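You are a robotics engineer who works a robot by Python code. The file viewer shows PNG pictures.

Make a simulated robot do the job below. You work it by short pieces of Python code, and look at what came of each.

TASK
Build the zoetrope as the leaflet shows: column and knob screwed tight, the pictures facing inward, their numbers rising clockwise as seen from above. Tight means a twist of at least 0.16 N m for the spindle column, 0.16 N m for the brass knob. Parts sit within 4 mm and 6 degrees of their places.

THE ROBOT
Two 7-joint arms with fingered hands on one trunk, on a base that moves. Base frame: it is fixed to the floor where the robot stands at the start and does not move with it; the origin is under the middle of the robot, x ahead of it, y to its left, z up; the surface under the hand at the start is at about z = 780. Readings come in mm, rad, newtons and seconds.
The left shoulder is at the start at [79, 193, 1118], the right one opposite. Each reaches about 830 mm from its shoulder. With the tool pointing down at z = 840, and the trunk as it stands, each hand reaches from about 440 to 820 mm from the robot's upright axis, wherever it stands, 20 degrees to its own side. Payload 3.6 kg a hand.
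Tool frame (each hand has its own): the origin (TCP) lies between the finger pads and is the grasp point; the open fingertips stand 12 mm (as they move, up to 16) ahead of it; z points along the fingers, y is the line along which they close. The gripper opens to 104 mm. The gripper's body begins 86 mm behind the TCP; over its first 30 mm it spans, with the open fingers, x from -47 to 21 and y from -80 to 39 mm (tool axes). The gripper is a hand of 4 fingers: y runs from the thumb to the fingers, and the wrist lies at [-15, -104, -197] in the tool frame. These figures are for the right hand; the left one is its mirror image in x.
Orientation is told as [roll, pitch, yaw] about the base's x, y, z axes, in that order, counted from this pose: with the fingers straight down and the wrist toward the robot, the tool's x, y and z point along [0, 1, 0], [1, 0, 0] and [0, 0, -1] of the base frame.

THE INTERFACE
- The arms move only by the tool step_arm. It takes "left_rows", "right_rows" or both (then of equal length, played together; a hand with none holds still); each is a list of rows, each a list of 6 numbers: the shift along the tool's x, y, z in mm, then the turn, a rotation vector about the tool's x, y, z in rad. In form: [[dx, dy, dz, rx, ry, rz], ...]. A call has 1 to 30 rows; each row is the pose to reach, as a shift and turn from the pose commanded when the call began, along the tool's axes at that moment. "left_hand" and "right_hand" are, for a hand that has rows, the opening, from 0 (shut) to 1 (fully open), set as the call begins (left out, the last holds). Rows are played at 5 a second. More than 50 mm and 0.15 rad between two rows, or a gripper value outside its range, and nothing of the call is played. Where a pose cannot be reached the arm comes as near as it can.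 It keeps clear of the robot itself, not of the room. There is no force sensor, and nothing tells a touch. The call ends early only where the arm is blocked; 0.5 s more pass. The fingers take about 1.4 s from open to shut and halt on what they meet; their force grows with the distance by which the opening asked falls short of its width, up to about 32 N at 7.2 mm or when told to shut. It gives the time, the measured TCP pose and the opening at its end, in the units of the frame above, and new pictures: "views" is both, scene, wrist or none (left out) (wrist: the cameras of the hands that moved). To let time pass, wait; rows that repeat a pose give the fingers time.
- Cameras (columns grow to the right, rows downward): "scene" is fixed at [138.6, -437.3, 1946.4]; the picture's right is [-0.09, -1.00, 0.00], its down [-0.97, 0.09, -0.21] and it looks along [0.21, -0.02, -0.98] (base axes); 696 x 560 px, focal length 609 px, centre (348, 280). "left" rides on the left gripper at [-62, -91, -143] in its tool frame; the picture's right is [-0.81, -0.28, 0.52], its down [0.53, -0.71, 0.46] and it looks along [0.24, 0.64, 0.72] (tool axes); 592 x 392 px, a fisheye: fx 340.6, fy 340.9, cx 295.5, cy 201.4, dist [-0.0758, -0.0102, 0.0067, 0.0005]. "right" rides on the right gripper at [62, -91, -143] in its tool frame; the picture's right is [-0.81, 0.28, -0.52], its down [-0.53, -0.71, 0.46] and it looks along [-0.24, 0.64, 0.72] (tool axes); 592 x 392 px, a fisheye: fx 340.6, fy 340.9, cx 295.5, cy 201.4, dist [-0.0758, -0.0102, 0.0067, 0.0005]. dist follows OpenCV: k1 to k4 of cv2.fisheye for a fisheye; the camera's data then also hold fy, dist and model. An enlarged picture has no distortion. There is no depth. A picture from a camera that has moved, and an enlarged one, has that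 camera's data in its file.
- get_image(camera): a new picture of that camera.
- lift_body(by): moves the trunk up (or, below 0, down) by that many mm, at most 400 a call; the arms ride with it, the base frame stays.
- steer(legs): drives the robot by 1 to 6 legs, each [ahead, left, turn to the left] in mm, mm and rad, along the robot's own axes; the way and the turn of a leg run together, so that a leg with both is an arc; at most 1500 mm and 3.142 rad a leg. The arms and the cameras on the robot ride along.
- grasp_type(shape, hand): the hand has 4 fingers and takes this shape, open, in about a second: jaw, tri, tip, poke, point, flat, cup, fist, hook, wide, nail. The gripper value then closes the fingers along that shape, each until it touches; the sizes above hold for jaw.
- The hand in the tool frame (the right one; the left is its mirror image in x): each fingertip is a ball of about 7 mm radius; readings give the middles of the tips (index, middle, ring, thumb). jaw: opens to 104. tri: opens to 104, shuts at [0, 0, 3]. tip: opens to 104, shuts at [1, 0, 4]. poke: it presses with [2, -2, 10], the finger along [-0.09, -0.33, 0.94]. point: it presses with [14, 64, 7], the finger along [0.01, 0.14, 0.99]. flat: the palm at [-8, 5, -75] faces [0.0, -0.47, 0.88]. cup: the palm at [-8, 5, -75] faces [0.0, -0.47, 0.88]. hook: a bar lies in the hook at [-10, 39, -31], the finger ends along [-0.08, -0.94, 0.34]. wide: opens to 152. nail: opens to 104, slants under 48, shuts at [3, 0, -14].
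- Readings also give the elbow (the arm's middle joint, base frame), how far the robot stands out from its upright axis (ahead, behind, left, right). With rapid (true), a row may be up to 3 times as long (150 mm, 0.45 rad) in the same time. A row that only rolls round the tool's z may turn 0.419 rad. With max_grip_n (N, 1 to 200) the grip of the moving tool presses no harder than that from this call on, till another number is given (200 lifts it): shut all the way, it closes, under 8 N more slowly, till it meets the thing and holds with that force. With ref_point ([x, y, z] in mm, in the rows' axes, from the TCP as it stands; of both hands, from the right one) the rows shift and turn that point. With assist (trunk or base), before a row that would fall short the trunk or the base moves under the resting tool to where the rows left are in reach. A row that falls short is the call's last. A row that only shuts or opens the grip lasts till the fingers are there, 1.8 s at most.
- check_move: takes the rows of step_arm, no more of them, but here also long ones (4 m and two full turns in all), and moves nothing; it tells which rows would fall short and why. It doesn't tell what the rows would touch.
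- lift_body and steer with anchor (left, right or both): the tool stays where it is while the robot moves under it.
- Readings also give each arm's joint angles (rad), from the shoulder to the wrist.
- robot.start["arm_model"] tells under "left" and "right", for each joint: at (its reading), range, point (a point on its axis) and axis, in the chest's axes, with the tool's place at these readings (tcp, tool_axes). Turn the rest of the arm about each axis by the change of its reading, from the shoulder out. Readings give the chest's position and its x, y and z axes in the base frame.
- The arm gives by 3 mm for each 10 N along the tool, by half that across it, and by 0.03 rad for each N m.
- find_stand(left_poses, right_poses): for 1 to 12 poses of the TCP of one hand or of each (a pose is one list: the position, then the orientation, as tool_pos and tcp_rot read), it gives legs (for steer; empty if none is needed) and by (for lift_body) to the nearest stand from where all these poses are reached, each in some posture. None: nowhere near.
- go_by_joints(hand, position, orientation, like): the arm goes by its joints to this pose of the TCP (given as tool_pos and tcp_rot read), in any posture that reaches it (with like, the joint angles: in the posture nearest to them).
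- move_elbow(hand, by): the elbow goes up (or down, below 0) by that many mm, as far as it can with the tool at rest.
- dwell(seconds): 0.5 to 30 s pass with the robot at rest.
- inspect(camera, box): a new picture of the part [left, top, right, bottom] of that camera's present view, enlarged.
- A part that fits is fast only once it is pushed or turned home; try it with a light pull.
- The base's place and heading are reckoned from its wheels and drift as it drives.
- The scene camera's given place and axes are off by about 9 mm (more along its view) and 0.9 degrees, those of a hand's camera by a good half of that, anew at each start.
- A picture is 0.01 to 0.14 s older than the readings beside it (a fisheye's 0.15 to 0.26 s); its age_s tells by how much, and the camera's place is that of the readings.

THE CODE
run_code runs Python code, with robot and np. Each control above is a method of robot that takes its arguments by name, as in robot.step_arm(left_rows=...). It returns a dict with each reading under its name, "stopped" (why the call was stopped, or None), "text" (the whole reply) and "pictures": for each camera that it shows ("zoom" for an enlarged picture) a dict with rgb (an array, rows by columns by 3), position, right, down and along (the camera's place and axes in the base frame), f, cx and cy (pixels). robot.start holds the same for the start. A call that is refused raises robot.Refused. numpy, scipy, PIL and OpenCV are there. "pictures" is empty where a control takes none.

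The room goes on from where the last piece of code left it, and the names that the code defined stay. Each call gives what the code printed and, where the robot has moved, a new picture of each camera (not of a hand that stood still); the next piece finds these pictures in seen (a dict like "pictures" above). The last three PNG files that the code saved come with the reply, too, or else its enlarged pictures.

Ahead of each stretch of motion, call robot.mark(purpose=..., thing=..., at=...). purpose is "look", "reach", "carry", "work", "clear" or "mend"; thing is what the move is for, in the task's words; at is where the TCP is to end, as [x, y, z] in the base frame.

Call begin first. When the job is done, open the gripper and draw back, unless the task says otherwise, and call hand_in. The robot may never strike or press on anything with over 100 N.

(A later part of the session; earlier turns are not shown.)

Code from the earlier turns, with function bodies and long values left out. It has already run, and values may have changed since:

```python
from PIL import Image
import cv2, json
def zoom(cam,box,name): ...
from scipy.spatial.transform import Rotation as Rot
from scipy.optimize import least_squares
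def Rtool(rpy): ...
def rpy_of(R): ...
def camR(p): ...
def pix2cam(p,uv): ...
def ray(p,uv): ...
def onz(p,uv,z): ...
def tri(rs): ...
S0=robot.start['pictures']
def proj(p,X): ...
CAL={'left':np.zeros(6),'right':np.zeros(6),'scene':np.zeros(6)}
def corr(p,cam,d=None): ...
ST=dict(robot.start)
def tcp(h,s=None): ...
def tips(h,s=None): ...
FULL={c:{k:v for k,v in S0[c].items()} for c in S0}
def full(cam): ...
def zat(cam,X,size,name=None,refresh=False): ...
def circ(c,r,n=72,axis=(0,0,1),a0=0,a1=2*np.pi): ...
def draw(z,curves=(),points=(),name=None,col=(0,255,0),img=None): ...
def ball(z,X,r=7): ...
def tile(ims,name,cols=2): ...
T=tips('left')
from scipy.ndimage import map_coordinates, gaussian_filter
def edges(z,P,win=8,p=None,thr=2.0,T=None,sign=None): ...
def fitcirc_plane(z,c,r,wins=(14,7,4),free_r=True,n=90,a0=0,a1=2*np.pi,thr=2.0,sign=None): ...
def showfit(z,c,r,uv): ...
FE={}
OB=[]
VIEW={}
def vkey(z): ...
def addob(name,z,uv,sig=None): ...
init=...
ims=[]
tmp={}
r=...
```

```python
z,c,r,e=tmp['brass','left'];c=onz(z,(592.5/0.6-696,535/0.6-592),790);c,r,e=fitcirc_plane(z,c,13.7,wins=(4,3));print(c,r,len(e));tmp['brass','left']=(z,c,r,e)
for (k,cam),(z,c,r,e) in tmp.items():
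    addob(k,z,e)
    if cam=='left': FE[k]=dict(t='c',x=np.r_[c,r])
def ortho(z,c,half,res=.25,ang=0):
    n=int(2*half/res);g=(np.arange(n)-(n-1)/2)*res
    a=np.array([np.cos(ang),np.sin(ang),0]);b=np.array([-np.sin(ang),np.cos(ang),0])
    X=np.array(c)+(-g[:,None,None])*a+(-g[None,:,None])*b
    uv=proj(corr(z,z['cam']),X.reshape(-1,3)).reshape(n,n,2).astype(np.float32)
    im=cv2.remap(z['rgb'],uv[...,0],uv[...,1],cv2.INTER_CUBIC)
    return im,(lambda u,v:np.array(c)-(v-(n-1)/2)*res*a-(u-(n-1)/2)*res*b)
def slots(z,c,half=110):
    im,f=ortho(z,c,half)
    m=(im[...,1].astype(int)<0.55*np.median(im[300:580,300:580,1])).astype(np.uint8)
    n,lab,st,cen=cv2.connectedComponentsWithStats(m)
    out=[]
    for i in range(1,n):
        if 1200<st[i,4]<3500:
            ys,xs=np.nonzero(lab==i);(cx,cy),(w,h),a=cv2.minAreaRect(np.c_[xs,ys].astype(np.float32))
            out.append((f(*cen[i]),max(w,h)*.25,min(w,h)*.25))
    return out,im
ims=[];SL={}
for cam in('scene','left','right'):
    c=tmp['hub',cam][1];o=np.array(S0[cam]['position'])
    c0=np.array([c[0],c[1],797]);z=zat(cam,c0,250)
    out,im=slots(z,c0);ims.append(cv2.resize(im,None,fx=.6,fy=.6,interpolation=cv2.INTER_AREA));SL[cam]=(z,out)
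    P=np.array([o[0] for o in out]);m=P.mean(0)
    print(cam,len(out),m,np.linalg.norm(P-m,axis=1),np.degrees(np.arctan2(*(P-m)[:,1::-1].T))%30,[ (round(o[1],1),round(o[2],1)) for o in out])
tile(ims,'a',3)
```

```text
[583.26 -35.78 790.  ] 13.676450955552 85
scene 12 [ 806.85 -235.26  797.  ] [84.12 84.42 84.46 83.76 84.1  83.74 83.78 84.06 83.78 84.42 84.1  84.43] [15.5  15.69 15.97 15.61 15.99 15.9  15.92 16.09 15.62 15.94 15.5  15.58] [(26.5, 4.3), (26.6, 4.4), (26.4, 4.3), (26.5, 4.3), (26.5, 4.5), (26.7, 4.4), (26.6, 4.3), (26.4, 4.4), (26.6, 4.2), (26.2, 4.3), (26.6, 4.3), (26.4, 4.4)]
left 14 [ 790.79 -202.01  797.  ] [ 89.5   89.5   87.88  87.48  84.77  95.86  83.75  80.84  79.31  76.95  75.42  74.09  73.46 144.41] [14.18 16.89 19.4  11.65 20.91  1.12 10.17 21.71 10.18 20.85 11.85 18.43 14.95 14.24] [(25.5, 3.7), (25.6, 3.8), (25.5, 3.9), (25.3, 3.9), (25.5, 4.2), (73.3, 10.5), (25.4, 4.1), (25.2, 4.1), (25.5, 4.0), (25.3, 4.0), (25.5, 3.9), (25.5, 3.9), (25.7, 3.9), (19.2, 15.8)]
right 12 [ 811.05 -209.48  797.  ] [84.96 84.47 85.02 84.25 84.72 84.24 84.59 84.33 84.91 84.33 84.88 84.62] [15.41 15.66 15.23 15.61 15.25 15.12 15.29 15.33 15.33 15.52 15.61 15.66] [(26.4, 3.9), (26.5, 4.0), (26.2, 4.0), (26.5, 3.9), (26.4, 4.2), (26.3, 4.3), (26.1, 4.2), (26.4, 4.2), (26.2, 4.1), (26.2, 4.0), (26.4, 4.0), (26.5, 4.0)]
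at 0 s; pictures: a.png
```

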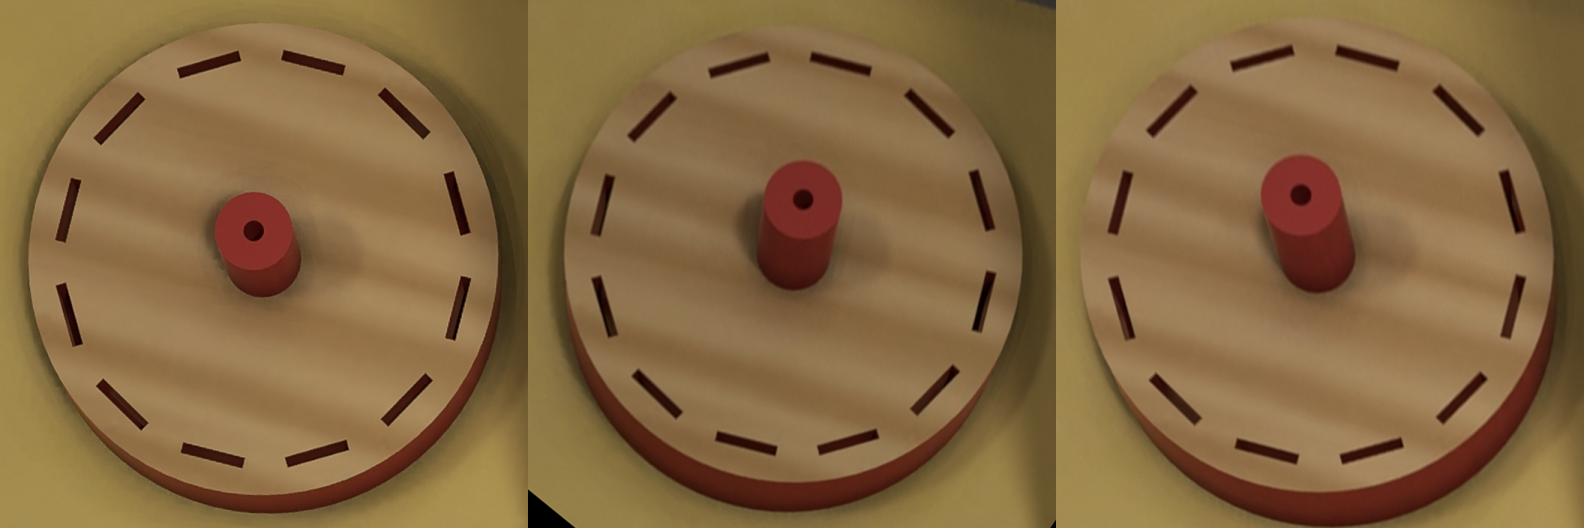

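```python
for cam,(z,out) in SL.items():
    P=np.array([o[0] for o in out if 24<o[1]<28 and o[2]<5]);m=P.mean(0)
    for q in P:
        k=int(np.degrees(np.arctan2(q[1]-m[1],q[0]-m[0]))%360//30)
        addob('slot%d'%k,z,[proj(z,q)])
        if cam=='right': FE['slot%d'%k]=dict(t='p',x=q.copy(),grp='slot')
ims=[]
for cam,uv in (('scene',(231,214)),('left',(479,220)),('right',(118,166))):
    c=onz(S0[cam],uv,787);z=zat(cam,c,170)
    c,r,e=fitcirc_plane(z,c,68,wins=(14,6,3),a0=-1.6,a1=1.6);print(cam,c,r,len(e));tmp['baserim',cam]=(z,c,r,e);ims.append(showfit(z,c,r,e))
for cam,c in (('scene',(434,-488,790)),('right',onz(S0['right'],(220,310),790))):
    z=zat(cam,c,230)
    c1,r,e=fitcirc_plane(z,c,93,wins=(18,8,3),n=180);print(cam,c1,r,len(e));tmp['ringo',cam]=(z,c1,r,e);ims.append(showfit(z,c1,r,e))
tile([cv2.resize(i,None,fx=.7,fy=.7,interpolation=cv2.INTER_AREA) for i in ims],'a',3)
# leaflet matches
def sift_match(za,zb,maxres=4,ratio=.8):
    s=cv2.SIFT_create(4000)
    ka,da=s.detectAndCompute(cv2.cvtColor(za,cv2.COLOR_RGB2GRAY),None);kb,db=s.detectAndCompute(cv2.cvtColor(zb,cv2.COLOR_RGB2GRAY),None)
    m=[a for a,b in cv2.BFMatcher().knnMatch(da,db,k=2) if a.distance<ratio*b.distance]
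    return np.array([ka[a.queryIdx].pt for a in m]),np.array([kb[a.trainIdx].pt for a in m])
zs=zoom('scene',[275,0,545,200],'t');zs['cam']='scene'
zr=zoom('right',[200,20,420,270],'b');zr['cam']='right'
zl=zoom('left',[435,0,592,135],'c');zl['cam']='left'
```

```text
scene [ 543.97 -240.99  787.  ] 70.07112874301393 84
left [ 541.2  -209.73  787.  ] 72.30238662378254 73
right [ 548.17 -214.68  787.  ] 70.85591955295277 86
scene [ 439.37 -488.2   790.  ] 95.84641943083994 95
right [ 440.6  -462.63  790.  ] 97.28994278021779 84
at 0 s; pictures: t.png, b.png, c.png
```

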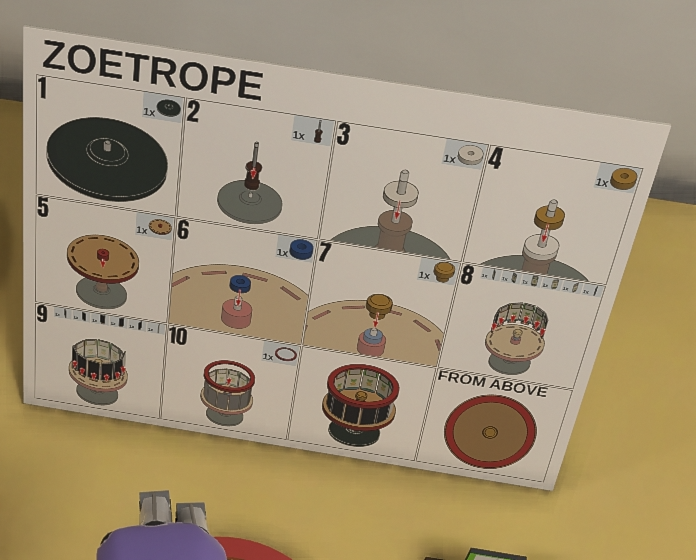

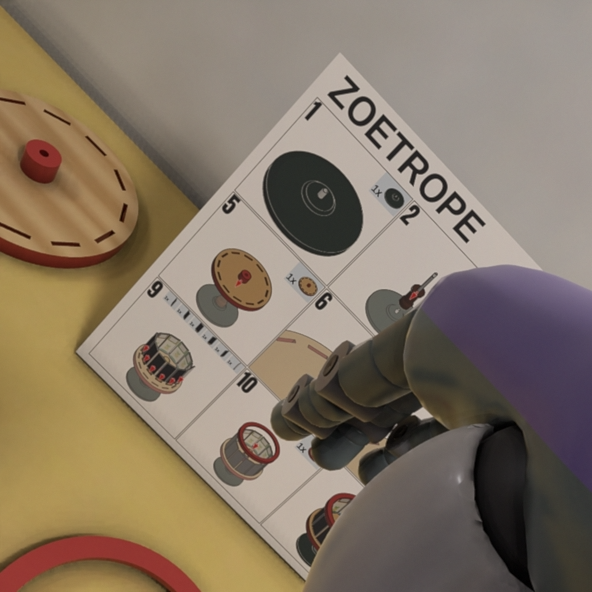

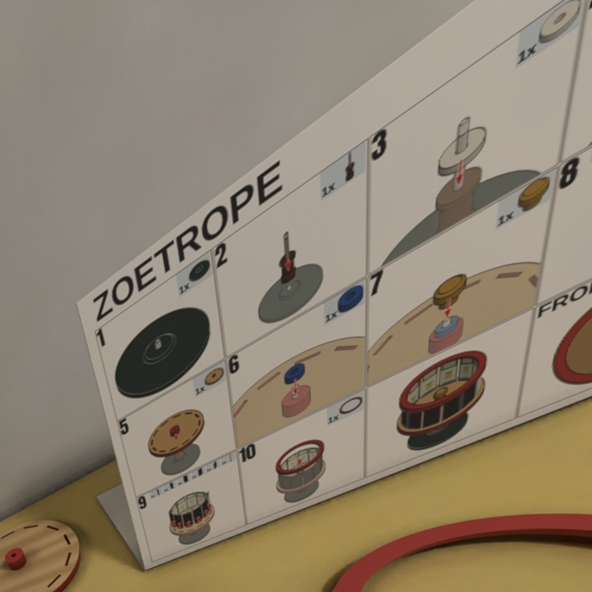

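```python
A=np.float32([(23,27),(24,403),(160,418),(168,324),(176,218),(186,97)])
B=np.float32([(340,53),(76,352),(177,439),(243,367),(324,287),(410,200)])
C=np.float32([(77,302),(145,570),(246,525),(238,448),(227,356),(213,244)])
def gray(i): return cv2.cvtColor(i,cv2.COLOR_RGB2GRAY).astype(np.float32)
ga=cv2.GaussianBlur(gray(zs['rgb']),(0,0),1.0)
mask=np.zeros(ga.shape,np.uint8);cv2.fillPoly(mask,[np.int32([(35,40),(36,395),(545,475),(650,135)])],255)
cs=cv2.goodFeaturesToTrack(ga,70,.02,32,mask=mask).reshape(-1,2)
def hmatch(zb,H,cs,ga,w=15,s=10,thr=.85):
    gb=cv2.warpPerspective(gray(zb['rgb']),H,ga.shape[::-1],flags=cv2.INTER_CUBIC|cv2.WARP_INVERSE_MAP);out={}
    for i,(u,v) in enumerate(cs.astype(int)):
        if u-w-s<0 or v-w-s<0 or u+w+s>=ga.shape[1] or v+w+s>=ga.shape[0]: continue
        r=cv2.matchTemplate(gb[v-w-s:v+w+s+1,u-w-s:u+w+s+1],ga[v-w:v+w+1,u-w:u+w+1],cv2.TM_CCOEFF_NORMED)
        _,mx,_,(x,y)=cv2.minMaxLoc(r)
        if mx<thr or x in(0,2*s) or y in(0,2*s): continue
        dx=.5*(r[y,x-1]-r[y,x+1])/(r[y,x-1]-2*mx+r[y,x+1]);dy=.5*(r[y-1,x]-r[y+1,x])/(r[y-1,x]-2*mx+r[y+1,x])
        out[i]=cv2.perspectiveTransform(np.float32([[[u+x-s+dx,v+y-s+dy]]]),H)[0,0]
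    return out
M={}
for zb,P in((zr,B),(zl,C)):
    H,_=cv2.findHomography(A,P)
    for it in range(3):
        o=hmatch(zb,H,cs,ga);ii=list(o)
        H,inl=cv2.findHomography(cs.astype(int)[ii].astype(np.float32),np.float32([o[i] for i in ii]),cv2.RANSAC,1.0)
    M[zb['cam']]={i:o[i] for i,k in zip(ii,inl.ravel()) if k};print(len(o),inl.sum())
for i in set(M['left'])|set(M['right']):
    n='lf%d'%i;addob(n,zs,[cs[i].astype(int)]);rs=[ray(zs,cs[i])]
    for zb in(zr,zl):
        if i in M[zb['cam']]: addob(n,zb,[M[zb['cam']][i]]);rs.append(ray(zb,M[zb['cam']][i]))
    FE[n]=dict(t='p',x=tri(rs)[0])
for cam in('scene','right'):
    z,c,r,e=tmp['ringo',cam];addob('ringo',z,e);FE['ringo']=dict(t='c',x=np.r_[c,r])
# fingertip ball centres picked by eye in the own hand's camera (tool frame points)
NOM={'right':np.array([[6,59,3],[-11,59,4],[-28,60,0],[0,-60,2.]])};NOM['left']=NOM['right']*[-1,1,1]
TIPOB=[]
for h,pix in(('left',{0:(440,235),1:(333,307)}),('right',{0:(198,240),1:(303,318)})):
    T=tips(h);z=zat(h,T[1],70);p,R=tcp(h)
    for k,uv in pix.items(): TIPOB.append((vkey(z),pix2cam(z,uv)[0],p+R@(NOM[h][k]+np.array(ST[h+'_fingertips'][k]))/2))
from scipy.sparse import lil_matrix
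def BA(verbose=True,pose_sig=(0.7,0.0015),use=None):
    obs=[o for o in OB if o['name'] in FE and (use is None or use(o))]
    names=sorted({o['name'] for o in obs});vs=sorted({o['v'] for o in obs if o['v'][0]!='scene'}|{t[0] for t in TIPOB})
    idx={};x0=[]
    for c in CAL: idx[c]=len(x0);x0+=list(CAL[c])
    for v in vs: idx[v]=len(x0);x0+=list(VIEW[v].get('d',np.zeros(6)))
    for n in names: idx[n]=len(x0);x0+=list(FE[n]['x'])
    grps=sorted({FE[n]['grp'] for n in names if 'grp' in FE[n]})
    for g in grps: idx['g'+g]=len(x0);x0.append(np.mean([FE[n]['x'][2] for n in names if FE[n].get('grp')==g]))
    x0=np.array(x0,float)
    def res(x,pat=None):
        out=[];P={}
        def put(r,cols):
            out.append(r)
            if pat is not None: pat.append((len(r),cols))
        rg=lambda k,n:list(range(idx[k],idx[k]+n))
        for v in set(o['v'] for o in obs)|set(vs):
            d=x[idx[v[0]]:idx[v[0]]+6].copy();cols=rg(v[0],6)
            if v in idx: d+=x[idx[v]:idx[v]+6];cols+=rg(v,6)
            q=corr(VIEW[v],v[0],d);P[v]=(q['position'],camR(q),cols)
        for c in CAL:
            s=np.array([6,6,10,.012,.012,.012]) if c=='scene' else np.array([3.5,3.5,4.5,.007,.007,.007])
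            put(x[idx[c]:idx[c]+6]/s,rg(c,6))
        for v in vs: put(x[idx[v]:idx[v]+6]/np.repeat(pose_sig,3),rg(v,6))
        for v,d,X in TIPOB:
            o,R,cols=P[v];c=(X-o)@R;put((c[:2]-d[:2]/d[2]*c[2])/1.2,cols)
        for n in names:
            if 'grp' in FE[n]: put(np.array([(x[idx[n]+2]-x[idx['g'+FE[n]['grp']]])/.05]),rg(n,3)+rg('g'+FE[n]['grp'],1))
            if 'prior' in FE[n]:
                m,s=FE[n]['prior'];put((x[idx[n]:idx[n]+len(m)]-m)/s,rg(n,len(m)))
        for ob in obs:
            o,R,cols=P[ob['v']];f=FE[ob['name']];k=len(f['x']);y=x[idx[ob['name']]:idx[ob['name']]+k]
            if f['t']=='p':
                c=(y-o)@R;c/=np.linalg.norm(c);r=(c-ob['d'][0])/ob['sig']
            else:
                d=ob['d']@R.T;Q=o+d*((y[2]-o[2])/d[:,2])[:,None];u=Q-y[:3];u/=np.linalg.norm(u,axis=1)[:,None]
                Q=y[:3]+u*y[3];n=np.cross(np.cross([0,0,1.],u),d);n/=np.linalg.norm(n,axis=1)[:,None]
                r=np.sum(n*(Q-o),1)/np.linalg.norm(Q-o,axis=1)/ob['sig']*np.sqrt(min(1,8/len(d)))
            put(r,cols+rg(ob['name'],k));ob['rms']=np.sqrt(np.sum(r**2)/(2 if f['t']=='p' else 8))
        return np.concatenate(out)
    pat=[];r0=res(x0,pat);J=lil_matrix((len(r0),len(x0)),dtype=int);i=0
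    for n,cols in pat: J[i:i+n,cols]=1;i+=n
    from scipy.optimize._numdiff import approx_derivative,group_columns
    J=J.tocsr();gp=group_columns(J);x=x0
    for it in range(7):
        r=res(x);Jm=approx_derivative(res,x,method='2-point',abs_step=1e-6,sparsity=(J,gp)).toarray()
        w=1/np.sqrt(1+(r/2.5)**2) if it>1 else np.ones(len(r))
        Jw=Jm*w[:,None];Hs=Jw.T@Jw+1e-8*np.eye(len(x));x=x-np.linalg.solve(Hs,Jw.T@(r*w))
    r=res(x);sd=np.sqrt(np.diag(np.linalg.inv(Hs)))
    for c in CAL:
        CAL[c]=x[idx[c]:idx[c]+6].copy()
        if verbose: print(c,CAL[c][:3],CAL[c][3:]*1000,'sd',sd[idx[c]:idx[c]+3],sd[idx[c]+3:idx[c]+6]*1000)
    for v in vs: VIEW[v]['d']=x[idx[v]:idx[v]+6].copy()
    for n in names: k=len(FE[n]['x']);FE[n]['x']=x[idx[n]:idx[n]+k].copy();FE[n]['sd']=sd[idx[n]:idx[n]+k]
    if verbose:
        print('cost',round(r@r,1),'bad',[(o['name'],o['v'][0],round(o['rms'],1)) for o in obs if o['rms']>1.5])
        for n in names:
            if not n.startswith(('lf','slot','f_')): print(n,FE[n]['x'],FE[n]['sd'])
BA();print(FE['slot0'])
```

```text
32 32
54 54
left [-3.18 -0.66 -3.31] [4.91 1.25 0.04] sd [1.24 1.11 3.39] [3.29 3.34 3.12]
right [-0.08 -2.09  2.68] [-1.96 -4.45 -7.62] sd [1.21 1.16 2.7 ] [3.4  3.17 2.98]
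scene [-5.02 -7.27  0.2 ] [ -5.83 -17.19  -2.49] sd [3.03 3.35 5.  ] [3.13 2.76 3.32]
cost 46.4 bad []
blue [ 383.54 -207.9   782.54   11.1 ] [2.52 1.01 5.36 0.12]
brass [589.21 -33.39 784.96  14.05] [4.08 2.04 5.5  0.15]
hub [ 813.08 -205.94  810.37   16.06] [5.88 1.43 5.21 0.18]
ringo [ 440.95 -461.99  790.84   96.3 ] [3.09 2.05 5.34 0.85]
white [696.84  -4.35 783.05  17.09] [4.99 2.38 5.56 0.18]
{'t': 'p', 'x': array([ 894.46, -182.81,  790.57]), 'grp': 'slot', 'sd': array([6.61, 1.75, 5.36])}
at 0 s; pictures: 049_zoom.png, 050_zoom.png
```

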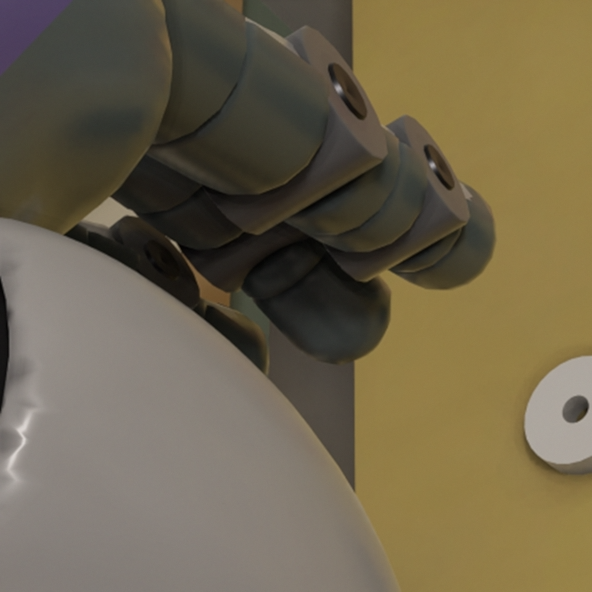

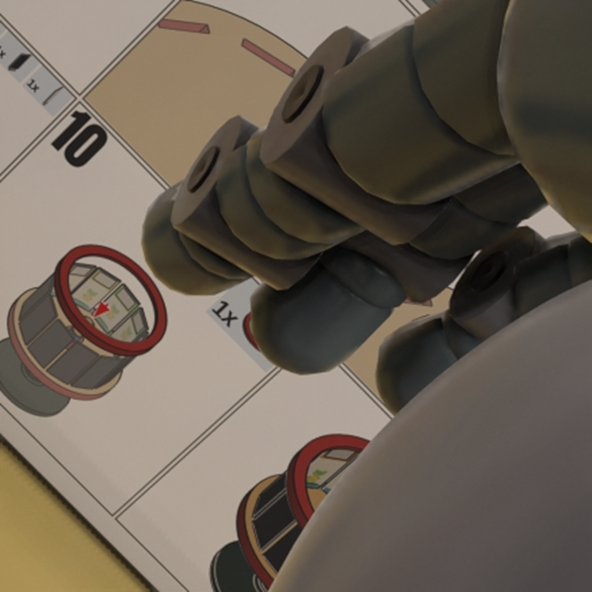

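```python
def grid(im,step=50):
    im=np.ascontiguousarray(im.copy())
    for u in range(0,im.shape[1],step):
        cv2.line(im,(u,0),(u,6),(255,255,255),1);cv2.putText(im,str(u),(u+2,16),0,.35,(255,255,255),1)
    for v in range(step,im.shape[0],step):
        cv2.line(im,(0,v),(6,v),(255,255,255),1);cv2.putText(im,str(v),(8,v+4),0,.35,(255,255,255),1)
    return im
def zbox(cam,box):
    z=robot.inspect(camera=cam,box=box)['pictures']['zoom'];z['cam']=cam;return z
zA=zbox('right',[0,60,60,135]);zB=zbox('scene',[70,230,125,275]);zC=zbox('left',[250,335,330,392]);zD=zbox('right',[25,52,60,87])
Image.fromarray(zA['rgb']).save('a.png');Image.fromarray(zB['rgb']).save('b.png');Image.fromarray(zC['rgb']).save('c.png')
```

```text
at 0 s; pictures: a.png, b.png, c.png
```

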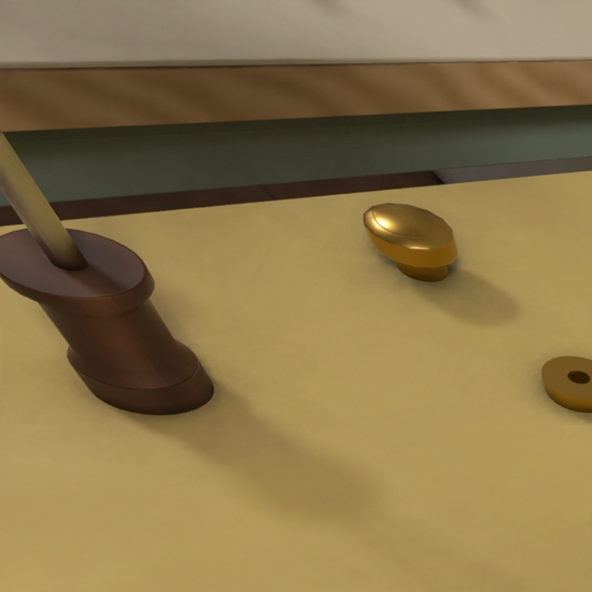

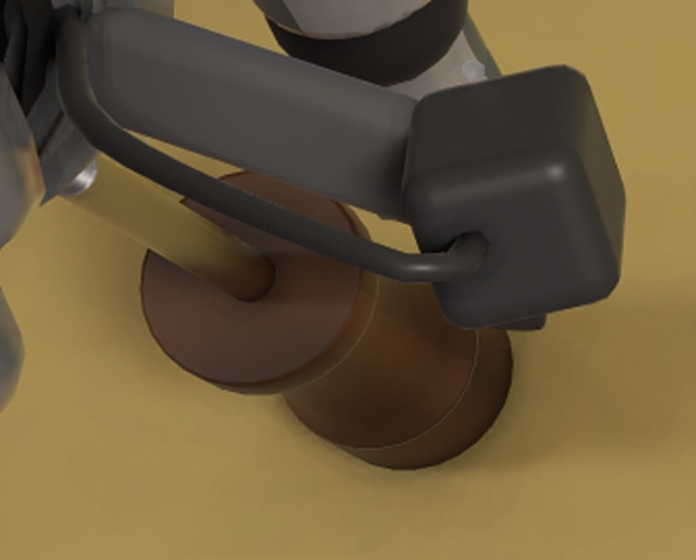

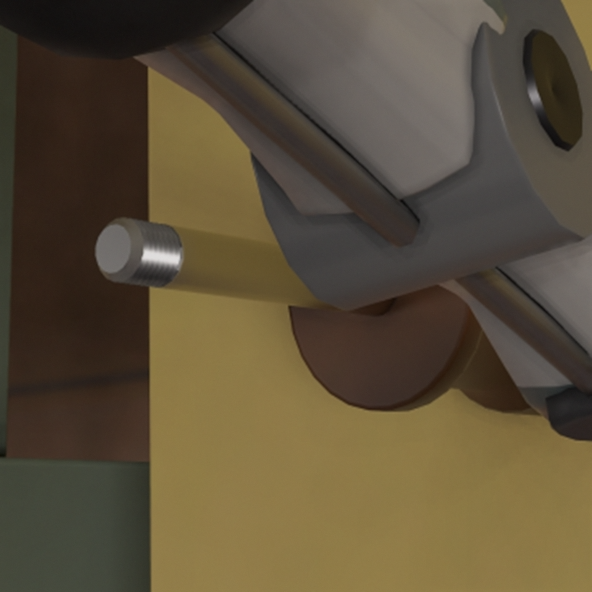

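```python
def cr(z,uv): return ray(corr(z,z['cam']),uv)
zE=zbox('right',[0,30,130,140])
print('col top',tri([cr(zA,(70,263)),cr(zB,(251,277))]))
print('spindle tip',tri([cr(zE,(37,212)),cr(zC,(113,250))]))
zF=zbox('left',[410,150,560,290]);zG=zbox('right',[70,120,168,218]);zH=zbox('scene',[190,180,272,252])
print('stud top',tri([cr(zF,(202.5,257)),cr(zG,(343,260))]))
def heights(z,axis_xy,pix):
    # height at which the ray passes the vertical axis
    out=[]
    for uv in pix:
        o,d=cr(z,uv);t=((np.array(axis_xy)-o[:2])@d[:2])/(d[:2]@d[:2]);out.append(o[2]+t*d[2])
    return np.array(out)
def rev(z,xy,prof,**k): return draw(z,[circ((xy[0],xy[1],h),r) for r,h in prof],**k)
ct=tri([cr(zA,(70,263)),cr(zB,(251,277))])[0]
prof=[(18,ct[2]),(18,ct[2]-6),(13,ct[2]-10),(13,ct[2]-40),(19,784),(19,776),(4,ct[2]+70)]
st=tri([cr(zF,(202.5,257)),cr(zG,(343,260))])[0]
pb=[(3,st[2]),(4,st[2]-10),(20,st[2]-10),(70,782),(70,776)]
tile([rev(zA,ct,prof),rev(zB,ct,prof),rev(zG,st,pb),rev(zH,st,pb)],'a')
```

```text
col top (array([481.07,  49.45, 835.  ]), [0.1, 0.1])
spindle tip (array([480.99,  49.44, 907.07]), [0.0, 0.0])
stud top (array([ 546.47, -214.01,  810.38]), [0.3, 0.3])
at 0 s; pictures: a.png
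```

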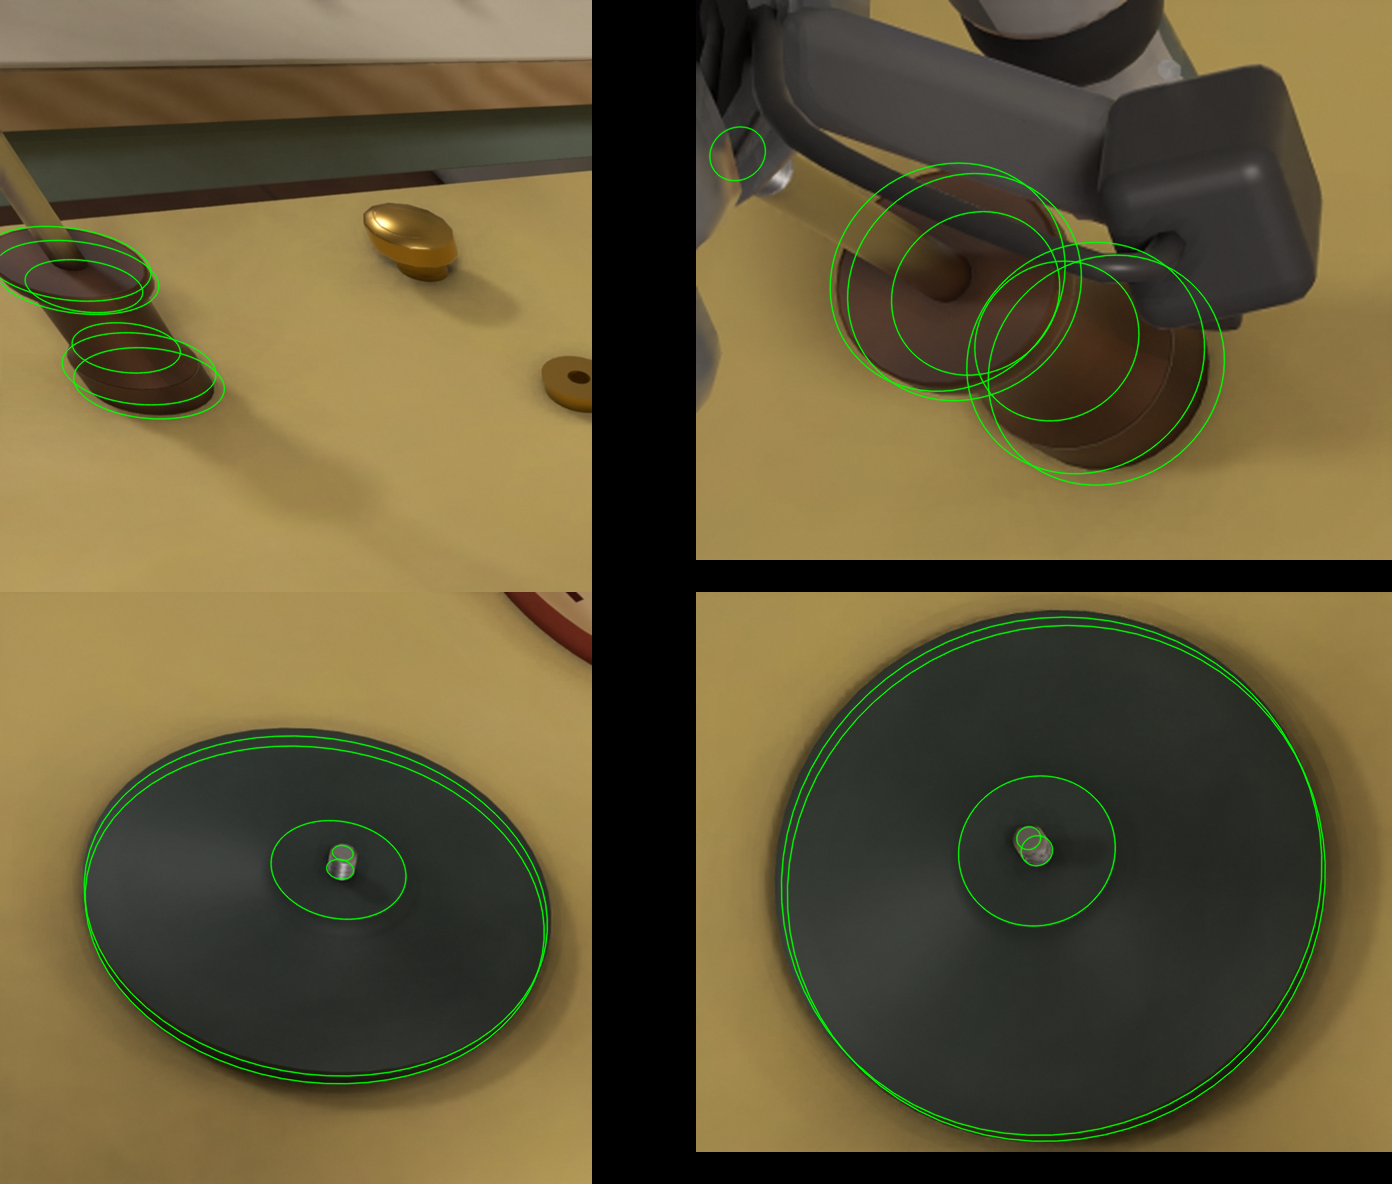

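```python
AM=robot.start['arm_model']
def _rot(a,t):
    K=np.array([[0,-a[2],a[1]],[a[2],0,-a[0]],[-a[1],a[0],0]]);return np.eye(3)+np.sin(t)*K+(1-np.cos(t))*K@K
AMn={h:dict(at=np.array(AM[h]['at']),rng=np.array(AM[h]['range']),pt=np.array(AM[h]['point']),ax=np.array(AM[h]['axis'])/np.linalg.norm(AM[h]['axis'],axis=1)[:,None],tcp=np.array(AM[h]['tcp']),R=Rot.from_matrix(np.array(AM[h]['tool_axes']).T).as_matrix()) for h in AM}
def fk(h,q):
    m=AMn[h];R=np.eye(3);t=np.zeros(3);P=[];A=[]
    for i in range(7):
        P.append(R@m['pt'][i]+t);A.append(R@m['ax'][i])
        Ri=_rot(m['ax'][i],q[i]-m['at'][i]);t=t+R@(m['pt'][i]-Ri@m['pt'][i]);R=R@Ri
    return R@m['tcp']+t,R@m['R'],np.array(P),np.array(A)
def chest(s=None):
    s=s or ST;return np.array(s['chest position'],float),np.array(s['chest axes'],float).T
def ik(h,p,R,q0,ch=None,it=40,marg=.04):
    c,C=ch or chest();pt=C.T@(np.array(p)-c);Rt=C.T@R;m=AMn[h];q=np.array(q0,float);lo=m['rng'][:,0]+marg;hi=m['rng'][:,1]-marg;q=np.clip(q,lo,hi)
    for k in range(it):
        x,Rx,P,A=fk(h,q);e=np.r_[(pt-x)/300,Rot.from_matrix(Rt@Rx.T).as_rotvec()]
        if np.linalg.norm(e)<1e-3: break
        J=np.r_[np.cross(A,x-P).T/300,A.T];fr=np.ones(7)
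        for _ in range(3):
            Jf=J*fr;dq=Jf.T@np.linalg.solve(Jf@Jf.T+1e-3*np.eye(6),e)
            b=((q+dq>hi)&(q>=hi-1e-6))|((q+dq<lo)&(q<=lo+1e-6))
            if not b.any(): break
            fr[b]=0
        q=np.clip(q+dq*min(1,.3/np.abs(dq).max()),lo,hi)
    return q,np.linalg.norm(e)<3e-3,c+P@C.T
def Rz(yaw): return Rtool([0,0,yaw])
def stand(x,y,hd,ch=None):
    c,C=ch or (np.array([61,3,1128.1]),chest(robot.start)[1]);Z=Rot.from_euler('z',hd).as_matrix();return np.array([x,y,0])+Z@c,Z@C
def yawrange(h,p,y0,ch=None,q0=None):
    q,ok,_=ik(h,p,Rz(y0),AMn[h]['at'] if q0 is None else q0,ch,it=150)
    if not ok: return None
    out=[]
    for sg in(-1,1):
        qq=q;y=y0
        while abs(y-y0)<4:
            q2,ok,P=ik(h,p,Rz(y+sg*.087),qq,ch)
            if not ok or np.abs(q2-qq).max()>.5: break
            qq=q2;y+=sg*.087
        out.append(round(np.degrees(y)))
    return out
for z in(860,950):
    print(z,'left',yawrange('left',[546,-214,z],-.8),'right',yawrange('right',[546,-214,z],0))
print('col',yawrange('left',[481,49,836],0),'white',yawrange('left',[697,-4,780],0),'hub',yawrange('left',[813,-206,800],-.5),yawrange('right',[813,-206,800],0),'blue',yawrange('left',[383,-208,780],-.8),yawrange('right',[383,-208,780],0.5))
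print('leaflet',tri([cr(zs,(23,27)),cr(zr,(340,53))]),tri([cr(zs,(24,403)),cr(zr,(76,352))]))
print('knob',onz(corr(zA,'right'),(422,270),776))
```

```text
860 left [-106, 9] right [-80, 30]
950 left [-106, 9] right [-80, 135]
col [-229, 90] white [-55, 40] hub None None blue [-160, 19] [9, 253]
leaflet (array([ 811.32, -367.36, 1041.59]), [0.5, 0.5]) (array([ 665.59, -327.26,  780.22]), [0.2, 0.2])
knob [600.26  53.8  776.  ]
at 0 s; pictures: none, as the robot has not moved
```

```python
def yr_best(h,p,ch=None):
    sg=1 if h=='right' else -1
    best=None
    for y0 in(0,sg*.6,sg*1.2):
        r=yawrange(h,p,y0,ch)
        if r and (best is None or r[1]-r[0]>best[1]-best[0]): best=r
    return best
ch0=stand(0,0,0)
for z in(860,950):
    print('z',z)
    for x in(440,480,520,560,600):
        print(x,[(y,yr_best('left',[x,y,z],ch0)) for y in(-150,-70,0,100,200)])
r=robot.check_move(left_rows=[[-214+68.6,546-480.3,1031.5-860,0,0,a] for a in (0,.5,1,1.5,2,2.5,3)]);print(r['text'])
print(robot.find_stand(left_poses=[[546,-214,860,0,0,a] for a in (0.5,0,-.8,-1.6,-2.4,-3.0)]+[[813,-206,800,0,0,-.4]])['text'])
print(robot.find_stand(left_poses=[[813,-206,800,0,0,-.4]])['text'])
print(robot.find_stand(right_poses=[[813,-206,800,0,0,0]])['text'])
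```

```text
z 860
440 [(-150, [-178, 56]), (-70, [-244, 90]), (0, [-249, 75]), (100, [-249, 75]), (200, [-238, 91])]
480 [(-150, [-155, 50]), (-70, [-224, 100]), (0, [-229, 110]), (100, [-234, 90]), (200, [-224, 100])]
520 [(-150, [-135, 45]), (-70, [-163, 96]), (0, [-214, 120]), (100, [-219, 120]), (200, [-209, 125])]
560 [(-150, [-115, 40]), (-70, [-135, 80]), (0, [-150, 120]), (100, [-194, 135]), (200, [-193, 141])]
600 [(-150, [-95, 30]), (-70, [-110, 65]), (0, [-120, 95]), (100, [-130, 125]), (200, [-125, 140])]
z 950
440 [(-150, [-179, 55]), (-70, [-239, 100]), (0, [-244, 115]), (100, [-244, 115]), (200, [-233, 111])]
480 [(-150, [-155, 55]), (-70, [-204, 105]), (0, [-229, 120]), (100, [-229, 120]), (200, [-219, 125])]
520 [(-150, [-135, 50]), (-70, [-163, 96]), (0, [-204, 125]), (100, [-214, 130]), (200, [-204, 135])]
560 [(-150, [-115, 40]), (-70, [-135, 80]), (0, [-150, 115]), (100, [-169, 140]), (200, [-174, 145])]
600 [(-150, [-95, 30]), (-70, [-110, 65]), (0, [-120, 95]), (100, [-130, 120]), (200, [-125, 135])]
left hand would fall short: row 5, 6, 7 (row 5: joint 2 at its end (1 is at the shoulder); short by 1.0 mm and 0.105 rad; no clear posture reaches the last pose from here; it does with the base 200.0 mm ahead and 0.0 to the left; with assist the robot looks for a place from which the rows are in reach)
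left fingertips at the last pose, as now bent (base frame): [[487.0, -217.0, 857.0], [489.0, -234.0, 856.0], [490.0, -250.0, 860.0], [604.0, -206.0, 858.0]]
legs: [[225.0, -150.0, 0.0]]
by: 0.0
legs: [[225.0, -150.0, 0.0]]
by: 0.0
legs: [[150.0, 0.0, 0.0]]
by: -100.0
at 0 s; pictures: scene
```

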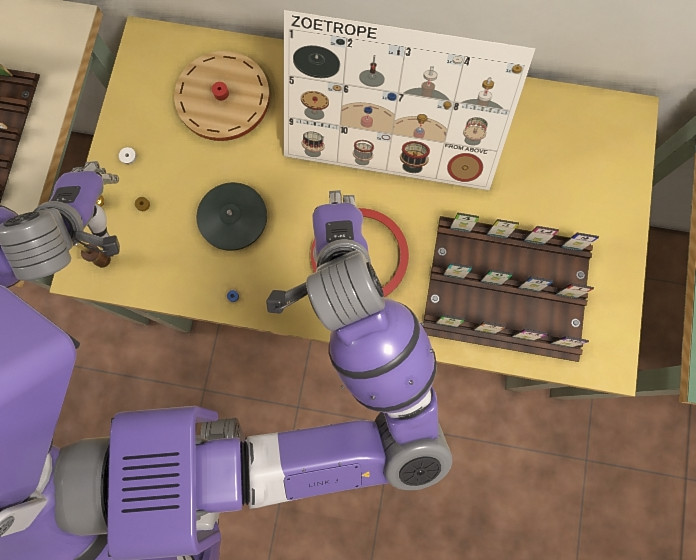

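```python
z=zbox('scene',[0,270,360,560])
scc=corr(S0['scene'],'scene')
for n,uv in dict(t1=(128,17),t2=(658,97),t3=(636,395),t4=(50,292)).items(): print(n,onz(scc,uv,775))
im=draw(z,[circ((0,0,0),275),circ((0,0,775),200)],[(0,0,0),(0,0,400),(0,0,775),(61,0,1128)],name='a')
z=zbox('right',[0,260,130,392]);Image.fromarray(z['rgb']).save('b.png')
print(onz(corr(S0['right'],'right'),(25,370),0),onz(corr(S0['right'],'right'),(25,370),200))
z=zbox('left',[470,300,592,392]);Image.fromarray(z['rgb']).save('c.png')
```

```text
t1 [1024.16   -6.79  775.  ]
t2 [  727.66 -1112.66   775.  ]
t3 [ 128.04 -955.61  775.  ]
t4 [424.62 154.01 775.  ]
[ 44.86 -77.29   0.  ] [  84.39 -121.84  200.  ]
at 0 s; pictures: a.png, b.png, c.png
```

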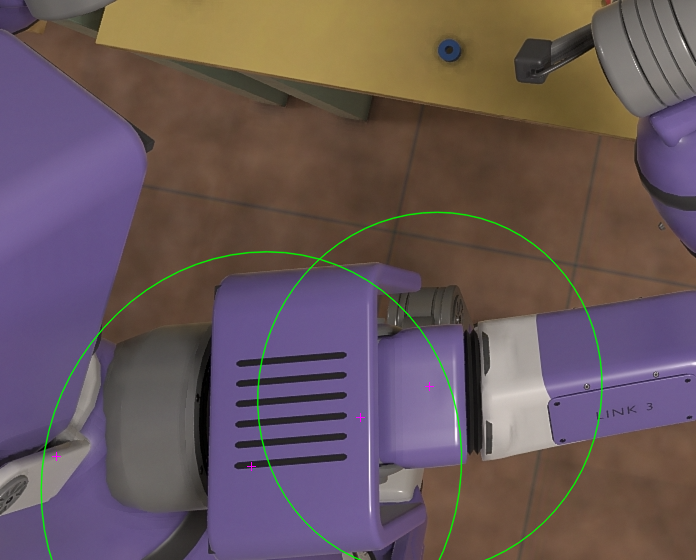

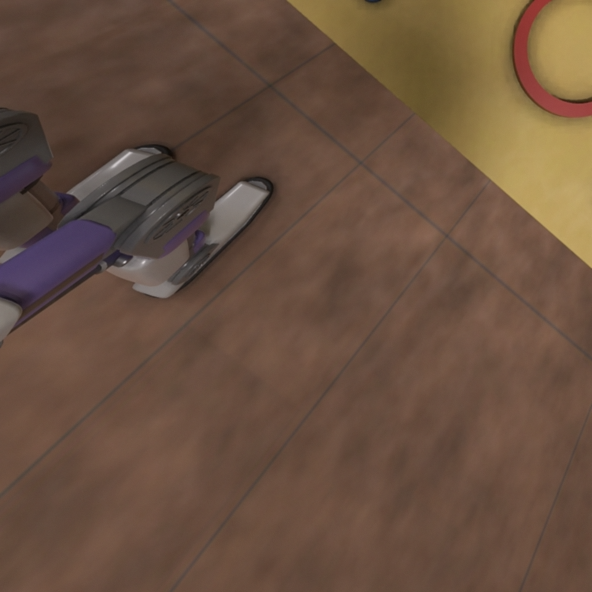

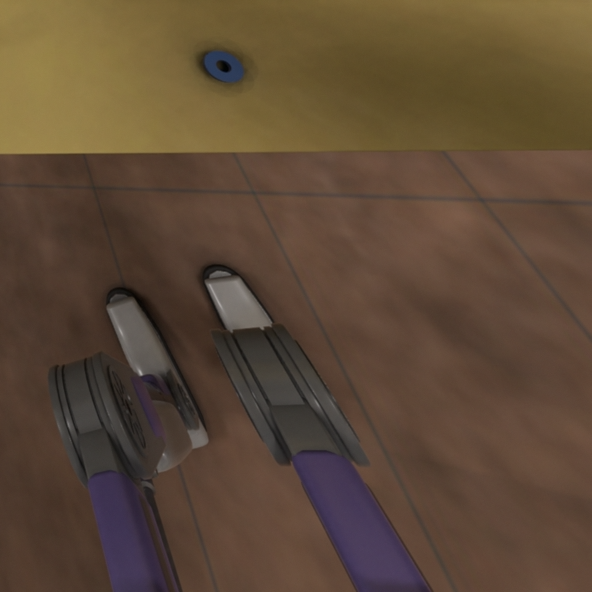

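```python
HD=-0.262
def uv2xy(u,v): return np.array([u*np.cos(HD)-v*np.sin(HD),u*np.sin(HD)+v*np.cos(HD)])
rackpx={'4':(469,215),'9':(585,234),'5':(452,317),'10':(572,339)}
for u,v in((90,-150),(110,-130),(90,-190)):
    xy=uv2xy(u,v);ch=stand(xy[0],xy[1],HD);print('stand',u,v,xy)
    f=lambda r:None if r is None else [r[0]+15,r[1]+15]
    for n,h,p in(('screw','left',[546,-214,862]),('knobscrew','left',[546,-214,945]),('knob','left',[600,54,795]),('white','left',[697,-4,790]),('brass','left',[589,-33,790]),('hub','left',[813,-206,802]),('blueL','left',[383,-208,790]),('blueR','right',[383,-208,790]),('drumR','right',[546,-214,970])):
        print('  ',n,f(yr_best(h,p,ch)),end='')
    print()
    for n,px in rackpx.items():
        p=onz(scc,px,845);print('  card',n,p.round(),f(yr_best('right',p,ch)),end='')
    print()
from scipy.spatial.transform import Slerp
CMD={h:[tcp(h)[0].copy(),Rz(0)] for h in('left','right')}
LOG=[]
def upd(r):
    global ST
    ST=dict(ST);ST.update({k:v for k,v in r.items() if k!='pictures'})
    for c,p in r.get('pictures',{}).items():
        if c in FULL: FULL[c]=p
    if r.get('stopped'): print('STOPPED:',r['stopped'])
    return r
def dense(start,wps,blend):
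    P=[np.array(start[0],float)]+[np.array(w[0],float) for w in wps];Rs=[start[1]]+[w[1] for w in wps]
    rv=[Rot.from_matrix(Rs[i+1]@Rs[i].T).as_rotvec() for i in range(len(wps))]
    L=np.array([max(np.linalg.norm(P[i+1]-P[i]),np.linalg.norm(rv[i])*300,1e-3) for i in range(len(wps))]);S=np.r_[0,np.cumsum(L)]
    b=np.r_[0,[min(blend if np.isscalar(blend) else blend[i],L[i]/2,L[i+1]/2) for i in range(len(wps)-1)],0]
    ramp=lambda x,w:np.maximum(x,0) if w<1e-6 else np.where(x<-w,0,np.where(x>w,x,(x+w)**2/(4*w)))
    def at(s):
        p=P[0].copy();R=Rs[0]
        for i in range(len(wps)):
            f=float(ramp(s-S[i],b[i])-ramp(s-S[i+1],b[i+1]))/L[i]
            p=p+f*(P[i+1]-P[i]);R=Rot.from_rotvec(rv[i]*f).as_matrix()@R
        return p,R
    return at,S[-1]
def plan(h,wps,v=42,blend=40,acc=16,vend=None,n=None):
    at,L=dense(CMD[h],wps,blend);vend=vend or acc*.5
    for N in range(n or 1,200):
        k=np.arange(N);st=np.minimum(np.minimum(v,acc*(k+.75)),vend+acc*(N-1-k))
        if st.sum()>=L-1e-6: break
    return [at(s) for s in np.cumsum(st)/st.sum()*L]
def rows_of(h,poses):
    p0,Rc=CMD[h];return [[float(x) for x in np.r_[Rc.T@(p-p0),Rot.from_matrix(Rc.T@R).as_rotvec()]] for p,R in poses]
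def report(h):
    p,R=tcp(h);e=p-CMD[h][0];a=Rot.from_matrix(R@CMD[h][1].T).as_rotvec()
    print(h,'t',ST['clock'],'pos',p,'rpy',np.round(np.degrees(ST[h+'_tcp_rot']),1),'meas-cmd',e,'mrad',np.round(a*1000,1),'w',ST[h+'_width'])
def play(poses,hands=None,quiet=False,**kw):
    """poses: {hand:[(p,R),...]}"""
    n=max(len(v) for v in poses.values());poses={h:list(v)+[v[-1]]*(n-len(v)) for h,v in poses.items()}
    for i in range(0,n,30):
        a={h+'_rows':rows_of(h,v[i:i+30]) for h,v in poses.items()}
        if i==0:
            for h,o in (hands or {}).items(): a[h+'_hand']=float(o)
        r=upd(robot.step_arm(**a,**kw))
        for h,v in poses.items():
            e=v[i:i+30][-1];CMD[h]=[np.array(e[0],float),Rot.from_matrix(e[1]).as_matrix()]
            LOG.append((h,CMD[h][0].copy(),CMD[h][1].copy())+tcp(h)+(ST[h+'_joint angles'],))
        extra=[l for l in r['text'].split('\n') if not l.startswith(('clock','left_','right_','trunk travel','robot x','stands out','chest '))]
        if extra: print('  |',' / '.join(extra))
        if r['stopped']: break
    if not quiet:
        for h in poses: report(h)
    return r
def go(h,wps,hand=None,v=42,blend=40,acc=16,vend=None,n=None,**kw):
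    return play({h:plan(h,wps,v,blend,acc,vend,n)},None if hand is None else {h:hand},**kw)
def grip(h,o,n=1,**kw): return play({h:[tuple(CMD[h])]*n},{h:o},**kw)
def chk(h,poses):
    if len(poses)>30: poses=[poses[int(i)] for i in np.linspace(0,len(poses)-1,30)]
    print(robot.check_move(**{h+'_rows':rows_of(h,poses)})['text'])
def mark(p,t,at): robot.mark(purpose=p,thing=t,at=[round(float(x),1) for x in at])
chk('left',plan('left',[([481,49,935],Rz(.5)),([481,49,836],Rz(.5))]))
```

```text
stand 90 -150 [  48.08 -168.19]
   screw [-229, 95]   knobscrew [-229, 120]   knob [-194, 130]   white [-100, 145]   brass [-209, 115]   hub [-30, 40]   blueL [15, 45]   blueR [-36, 283]   drumR None
  card 4 [ 486. -674.  845.] [-170, 114]  card 9 [ 430. -884.  845.] [-120, 20]  card 5 [ 296. -618.  845.] [-15, 214]  card 10 [ 237. -828.  845.] [-214, 135]
stand 110 -130 [  72.57 -154.06]
   screw [-239, 85]   knobscrew [-234, 120]   knob [-204, 125]   white [-125, 165]   brass [-214, 110]   hub [-45, 50]   blueL [15, 35]   blueR [39, 293]   drumR None
  card 4 [ 486. -674.  845.] [-179, 125]  card 9 [ 430. -884.  845.] [-120, 20]  card 5 [ 296. -618.  845.] [-15, 209]  card 10 [ 237. -828.  845.] [-214, 125]
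stand 90 -190 [  37.72 -206.83]
   screw [-229, 95]   knobscrew [-224, 120]   knob [-179, 140]   white [-90, 140]   brass [-199, 125]   hub [-30, 45]   blueL None   blueR None   drumR None
  card 4 [ 486. -674.  845.] [-130, 125]  card 9 [ 430. -884.  845.] [-130, 35]  card 5 [ 296. -618.  845.] [5, 224]  card 10 [ 237. -828.  845.] [-214, 155]
every row is in reach
left fingertips at the last pose, as now bent (base frame): [[534.0, 71.0, 833.0], [527.0, 87.0, 832.0], [520.0, 102.0, 836.0], [429.0, 20.0, 834.0]]
at 0 s; pictures: scene
```

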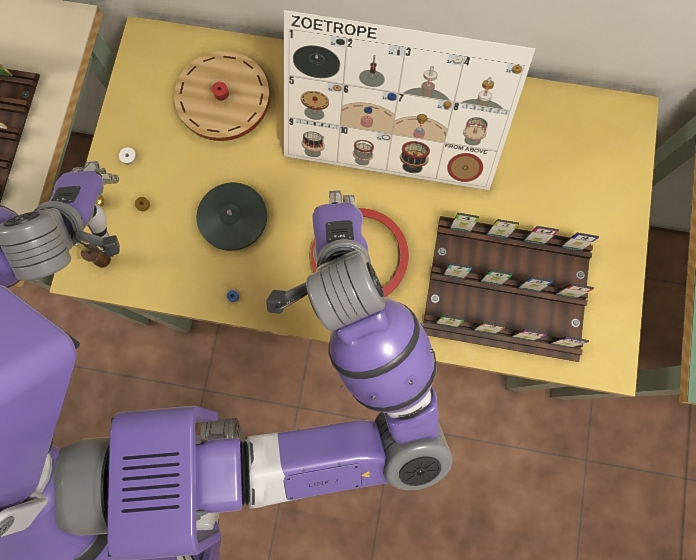

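```python
mark('reach','spindle column',[481,49,836])
r=upd(robot.grasp_type(shape='tri',hand='left'));print(ST['left_fingertips'],ST['left_width']);report('left')
r=go('left',[([481,49.4,975],Rz(.5)),([481,49.4,925],Rz(.5))],hand=.55,blend=40)
print(ST['left_fingertips'],ST['chest position'],ST['left_joint angles'],ST['right_tool_pos'],ST['right_tcp_rot'])
```

```text
[[-9.1, 57.6, 3.4], [9.3, 58.7, 4.3], [25.1, -7.1, -51.2], [0.4, -58.7, 2.9]] 101.8
left t 0.9 pos [ 480.3  -68.6 1031.5] rpy [-0.1  0.   0. ] meas-cmd [0. 0. 0.] mrad [-2.  0.  0.] w 101.8
  | left joints allow a turn about the tool's z of: [4.712, -1.571]
left t 3.0 pos [479.3  47.3 924.6] rpy [ 0.1  0.1 28.6] meas-cmd [-1.7 -2.1 -0.4] mrad [ 1.3  1.8 -1. ] w 55.8
[[-9.2, 36.1, 4.6], [8.9, 35.9, 3.5], [25.4, -7.1, -55.0], [-0.3, -35.6, 3.4]] [61.5, -0.2, 1128.8] [2.25, 0.436, -1.691, 2.089, 1.093, -1.806, 2.107] [376.9, -415.0, 1093.7] [0.001, 0.0, 0.0]
at 3 s; pictures: scene, left
```

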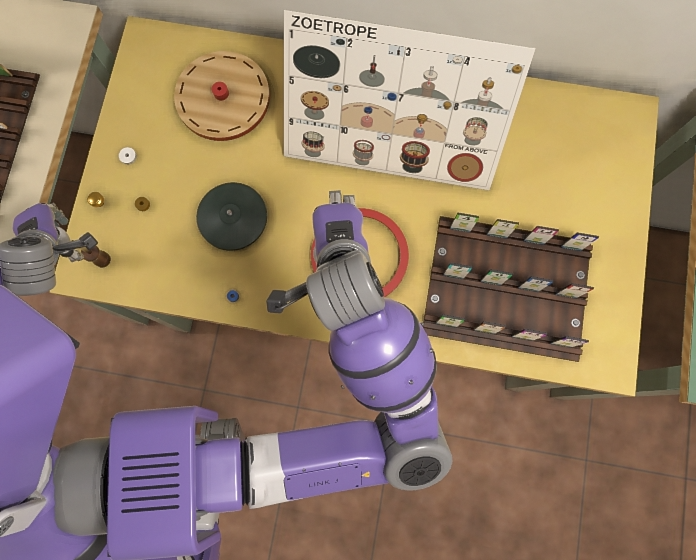

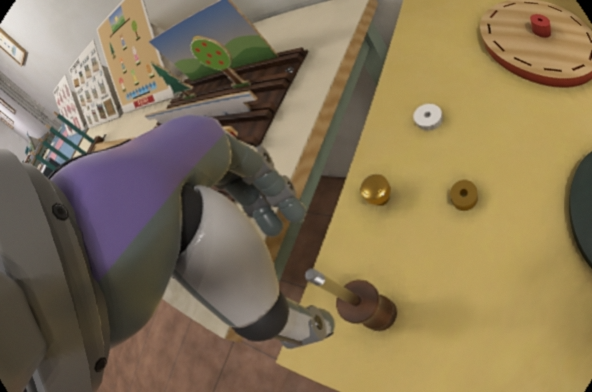

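```python
def camtool(h,p,pose):
    return pose[1].T@(np.array(p['position'])-pose[0]),pose[1].T@camR(p)
p1=full('left')
for p,pose in((S0['left'],tcp('left',robot.start)),(S0['left'],(tcp('left',robot.start)[0],Rz(0))),(p1,tcp('left')),(p1,CMD['left'])):
    t,R=camtool('left',p,pose);print(t,np.round(R.T.ravel(),4).tolist())
def addcirc(name,cam,size=None,wins=(10,5,3),c=None,r=None,show=None,add=True,**k):
    if c is None: c=FE[name]['x'][:3];r=FE[name]['x'][3]
    z=zat(cam,c,size or r*3.4)
    c2,r2,e=fitcirc_plane(z,c,r,wins=wins,**k)
    print(name,cam,c2,round(r2,2),len(e),'d',c2-c)
    if add:
        addob(name,z,e)
        if name not in FE: FE[name]=dict(t='c',x=np.r_[c2,r2])
    if show is not None: show.append(showfit(z,c2,r2,e))
    return z,c2,r2,e
ims=[]
for n in('white','brass','hub'): addcirc(n,'left',show=ims,wins=(18,6,3))
addcirc('coltop','left',c=(481,49.4,835),r=17,show=ims,wins=(25,8,3))
full('scene');full('right')
addcirc('coltop','scene',c=(481,49.4,835),r=17,show=ims,wins=(5,3))
addcirc('coltop','right',c=(481,49.4,835),r=17,show=ims,wins=(5,3))
tile([cv2.resize(i,None,fx=.7,fy=.7,interpolation=cv2.INTER_AREA) for i in ims],'a',3)
```

```text
[ -62.58  -91.2  -141.28] [-0.8094, -0.2744, 0.5194, 0.5334, -0.7136, 0.4541, 0.2459, 0.6445, 0.7238]
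[ -62.3  -91.2 -141.4] [-0.8104, -0.2744, 0.5178, 0.5325, -0.7136, 0.4552, 0.2445, 0.6445, 0.7243]
[ -61.38  -89.9  -143.93] [-0.8099, -0.2753, 0.518, 0.5337, -0.7122, 0.4559, 0.2433, 0.6457, 0.7237]
[ -62.61  -92.32 -143.5 ] [-0.8086, -0.2766, 0.5193, 0.5353, -0.7121, 0.4541, 0.2441, 0.6452, 0.7239]
white left [698.97  -4.35 783.05] 17.29 89 d [2.13 0.   0.  ]
brass left [589.91 -33.5  784.96] 14.23 86 d [ 0.7  -0.11  0.  ]
hub left [ 817.34 -209.37  810.37] 16.33 87 d [ 4.26 -3.43  0.  ]
coltop left [480.57  50.68 835.  ] 17.42 69 d [-0.43  1.28  0.  ]
coltop scene [481.12  49.37 835.  ] 17.16 35 d [ 0.12 -0.03  0.  ]
coltop right [481.8   50.38 835.  ] 16.9 31 d [0.8  0.98 0.  ]
at 3 s; pictures: a.png
```

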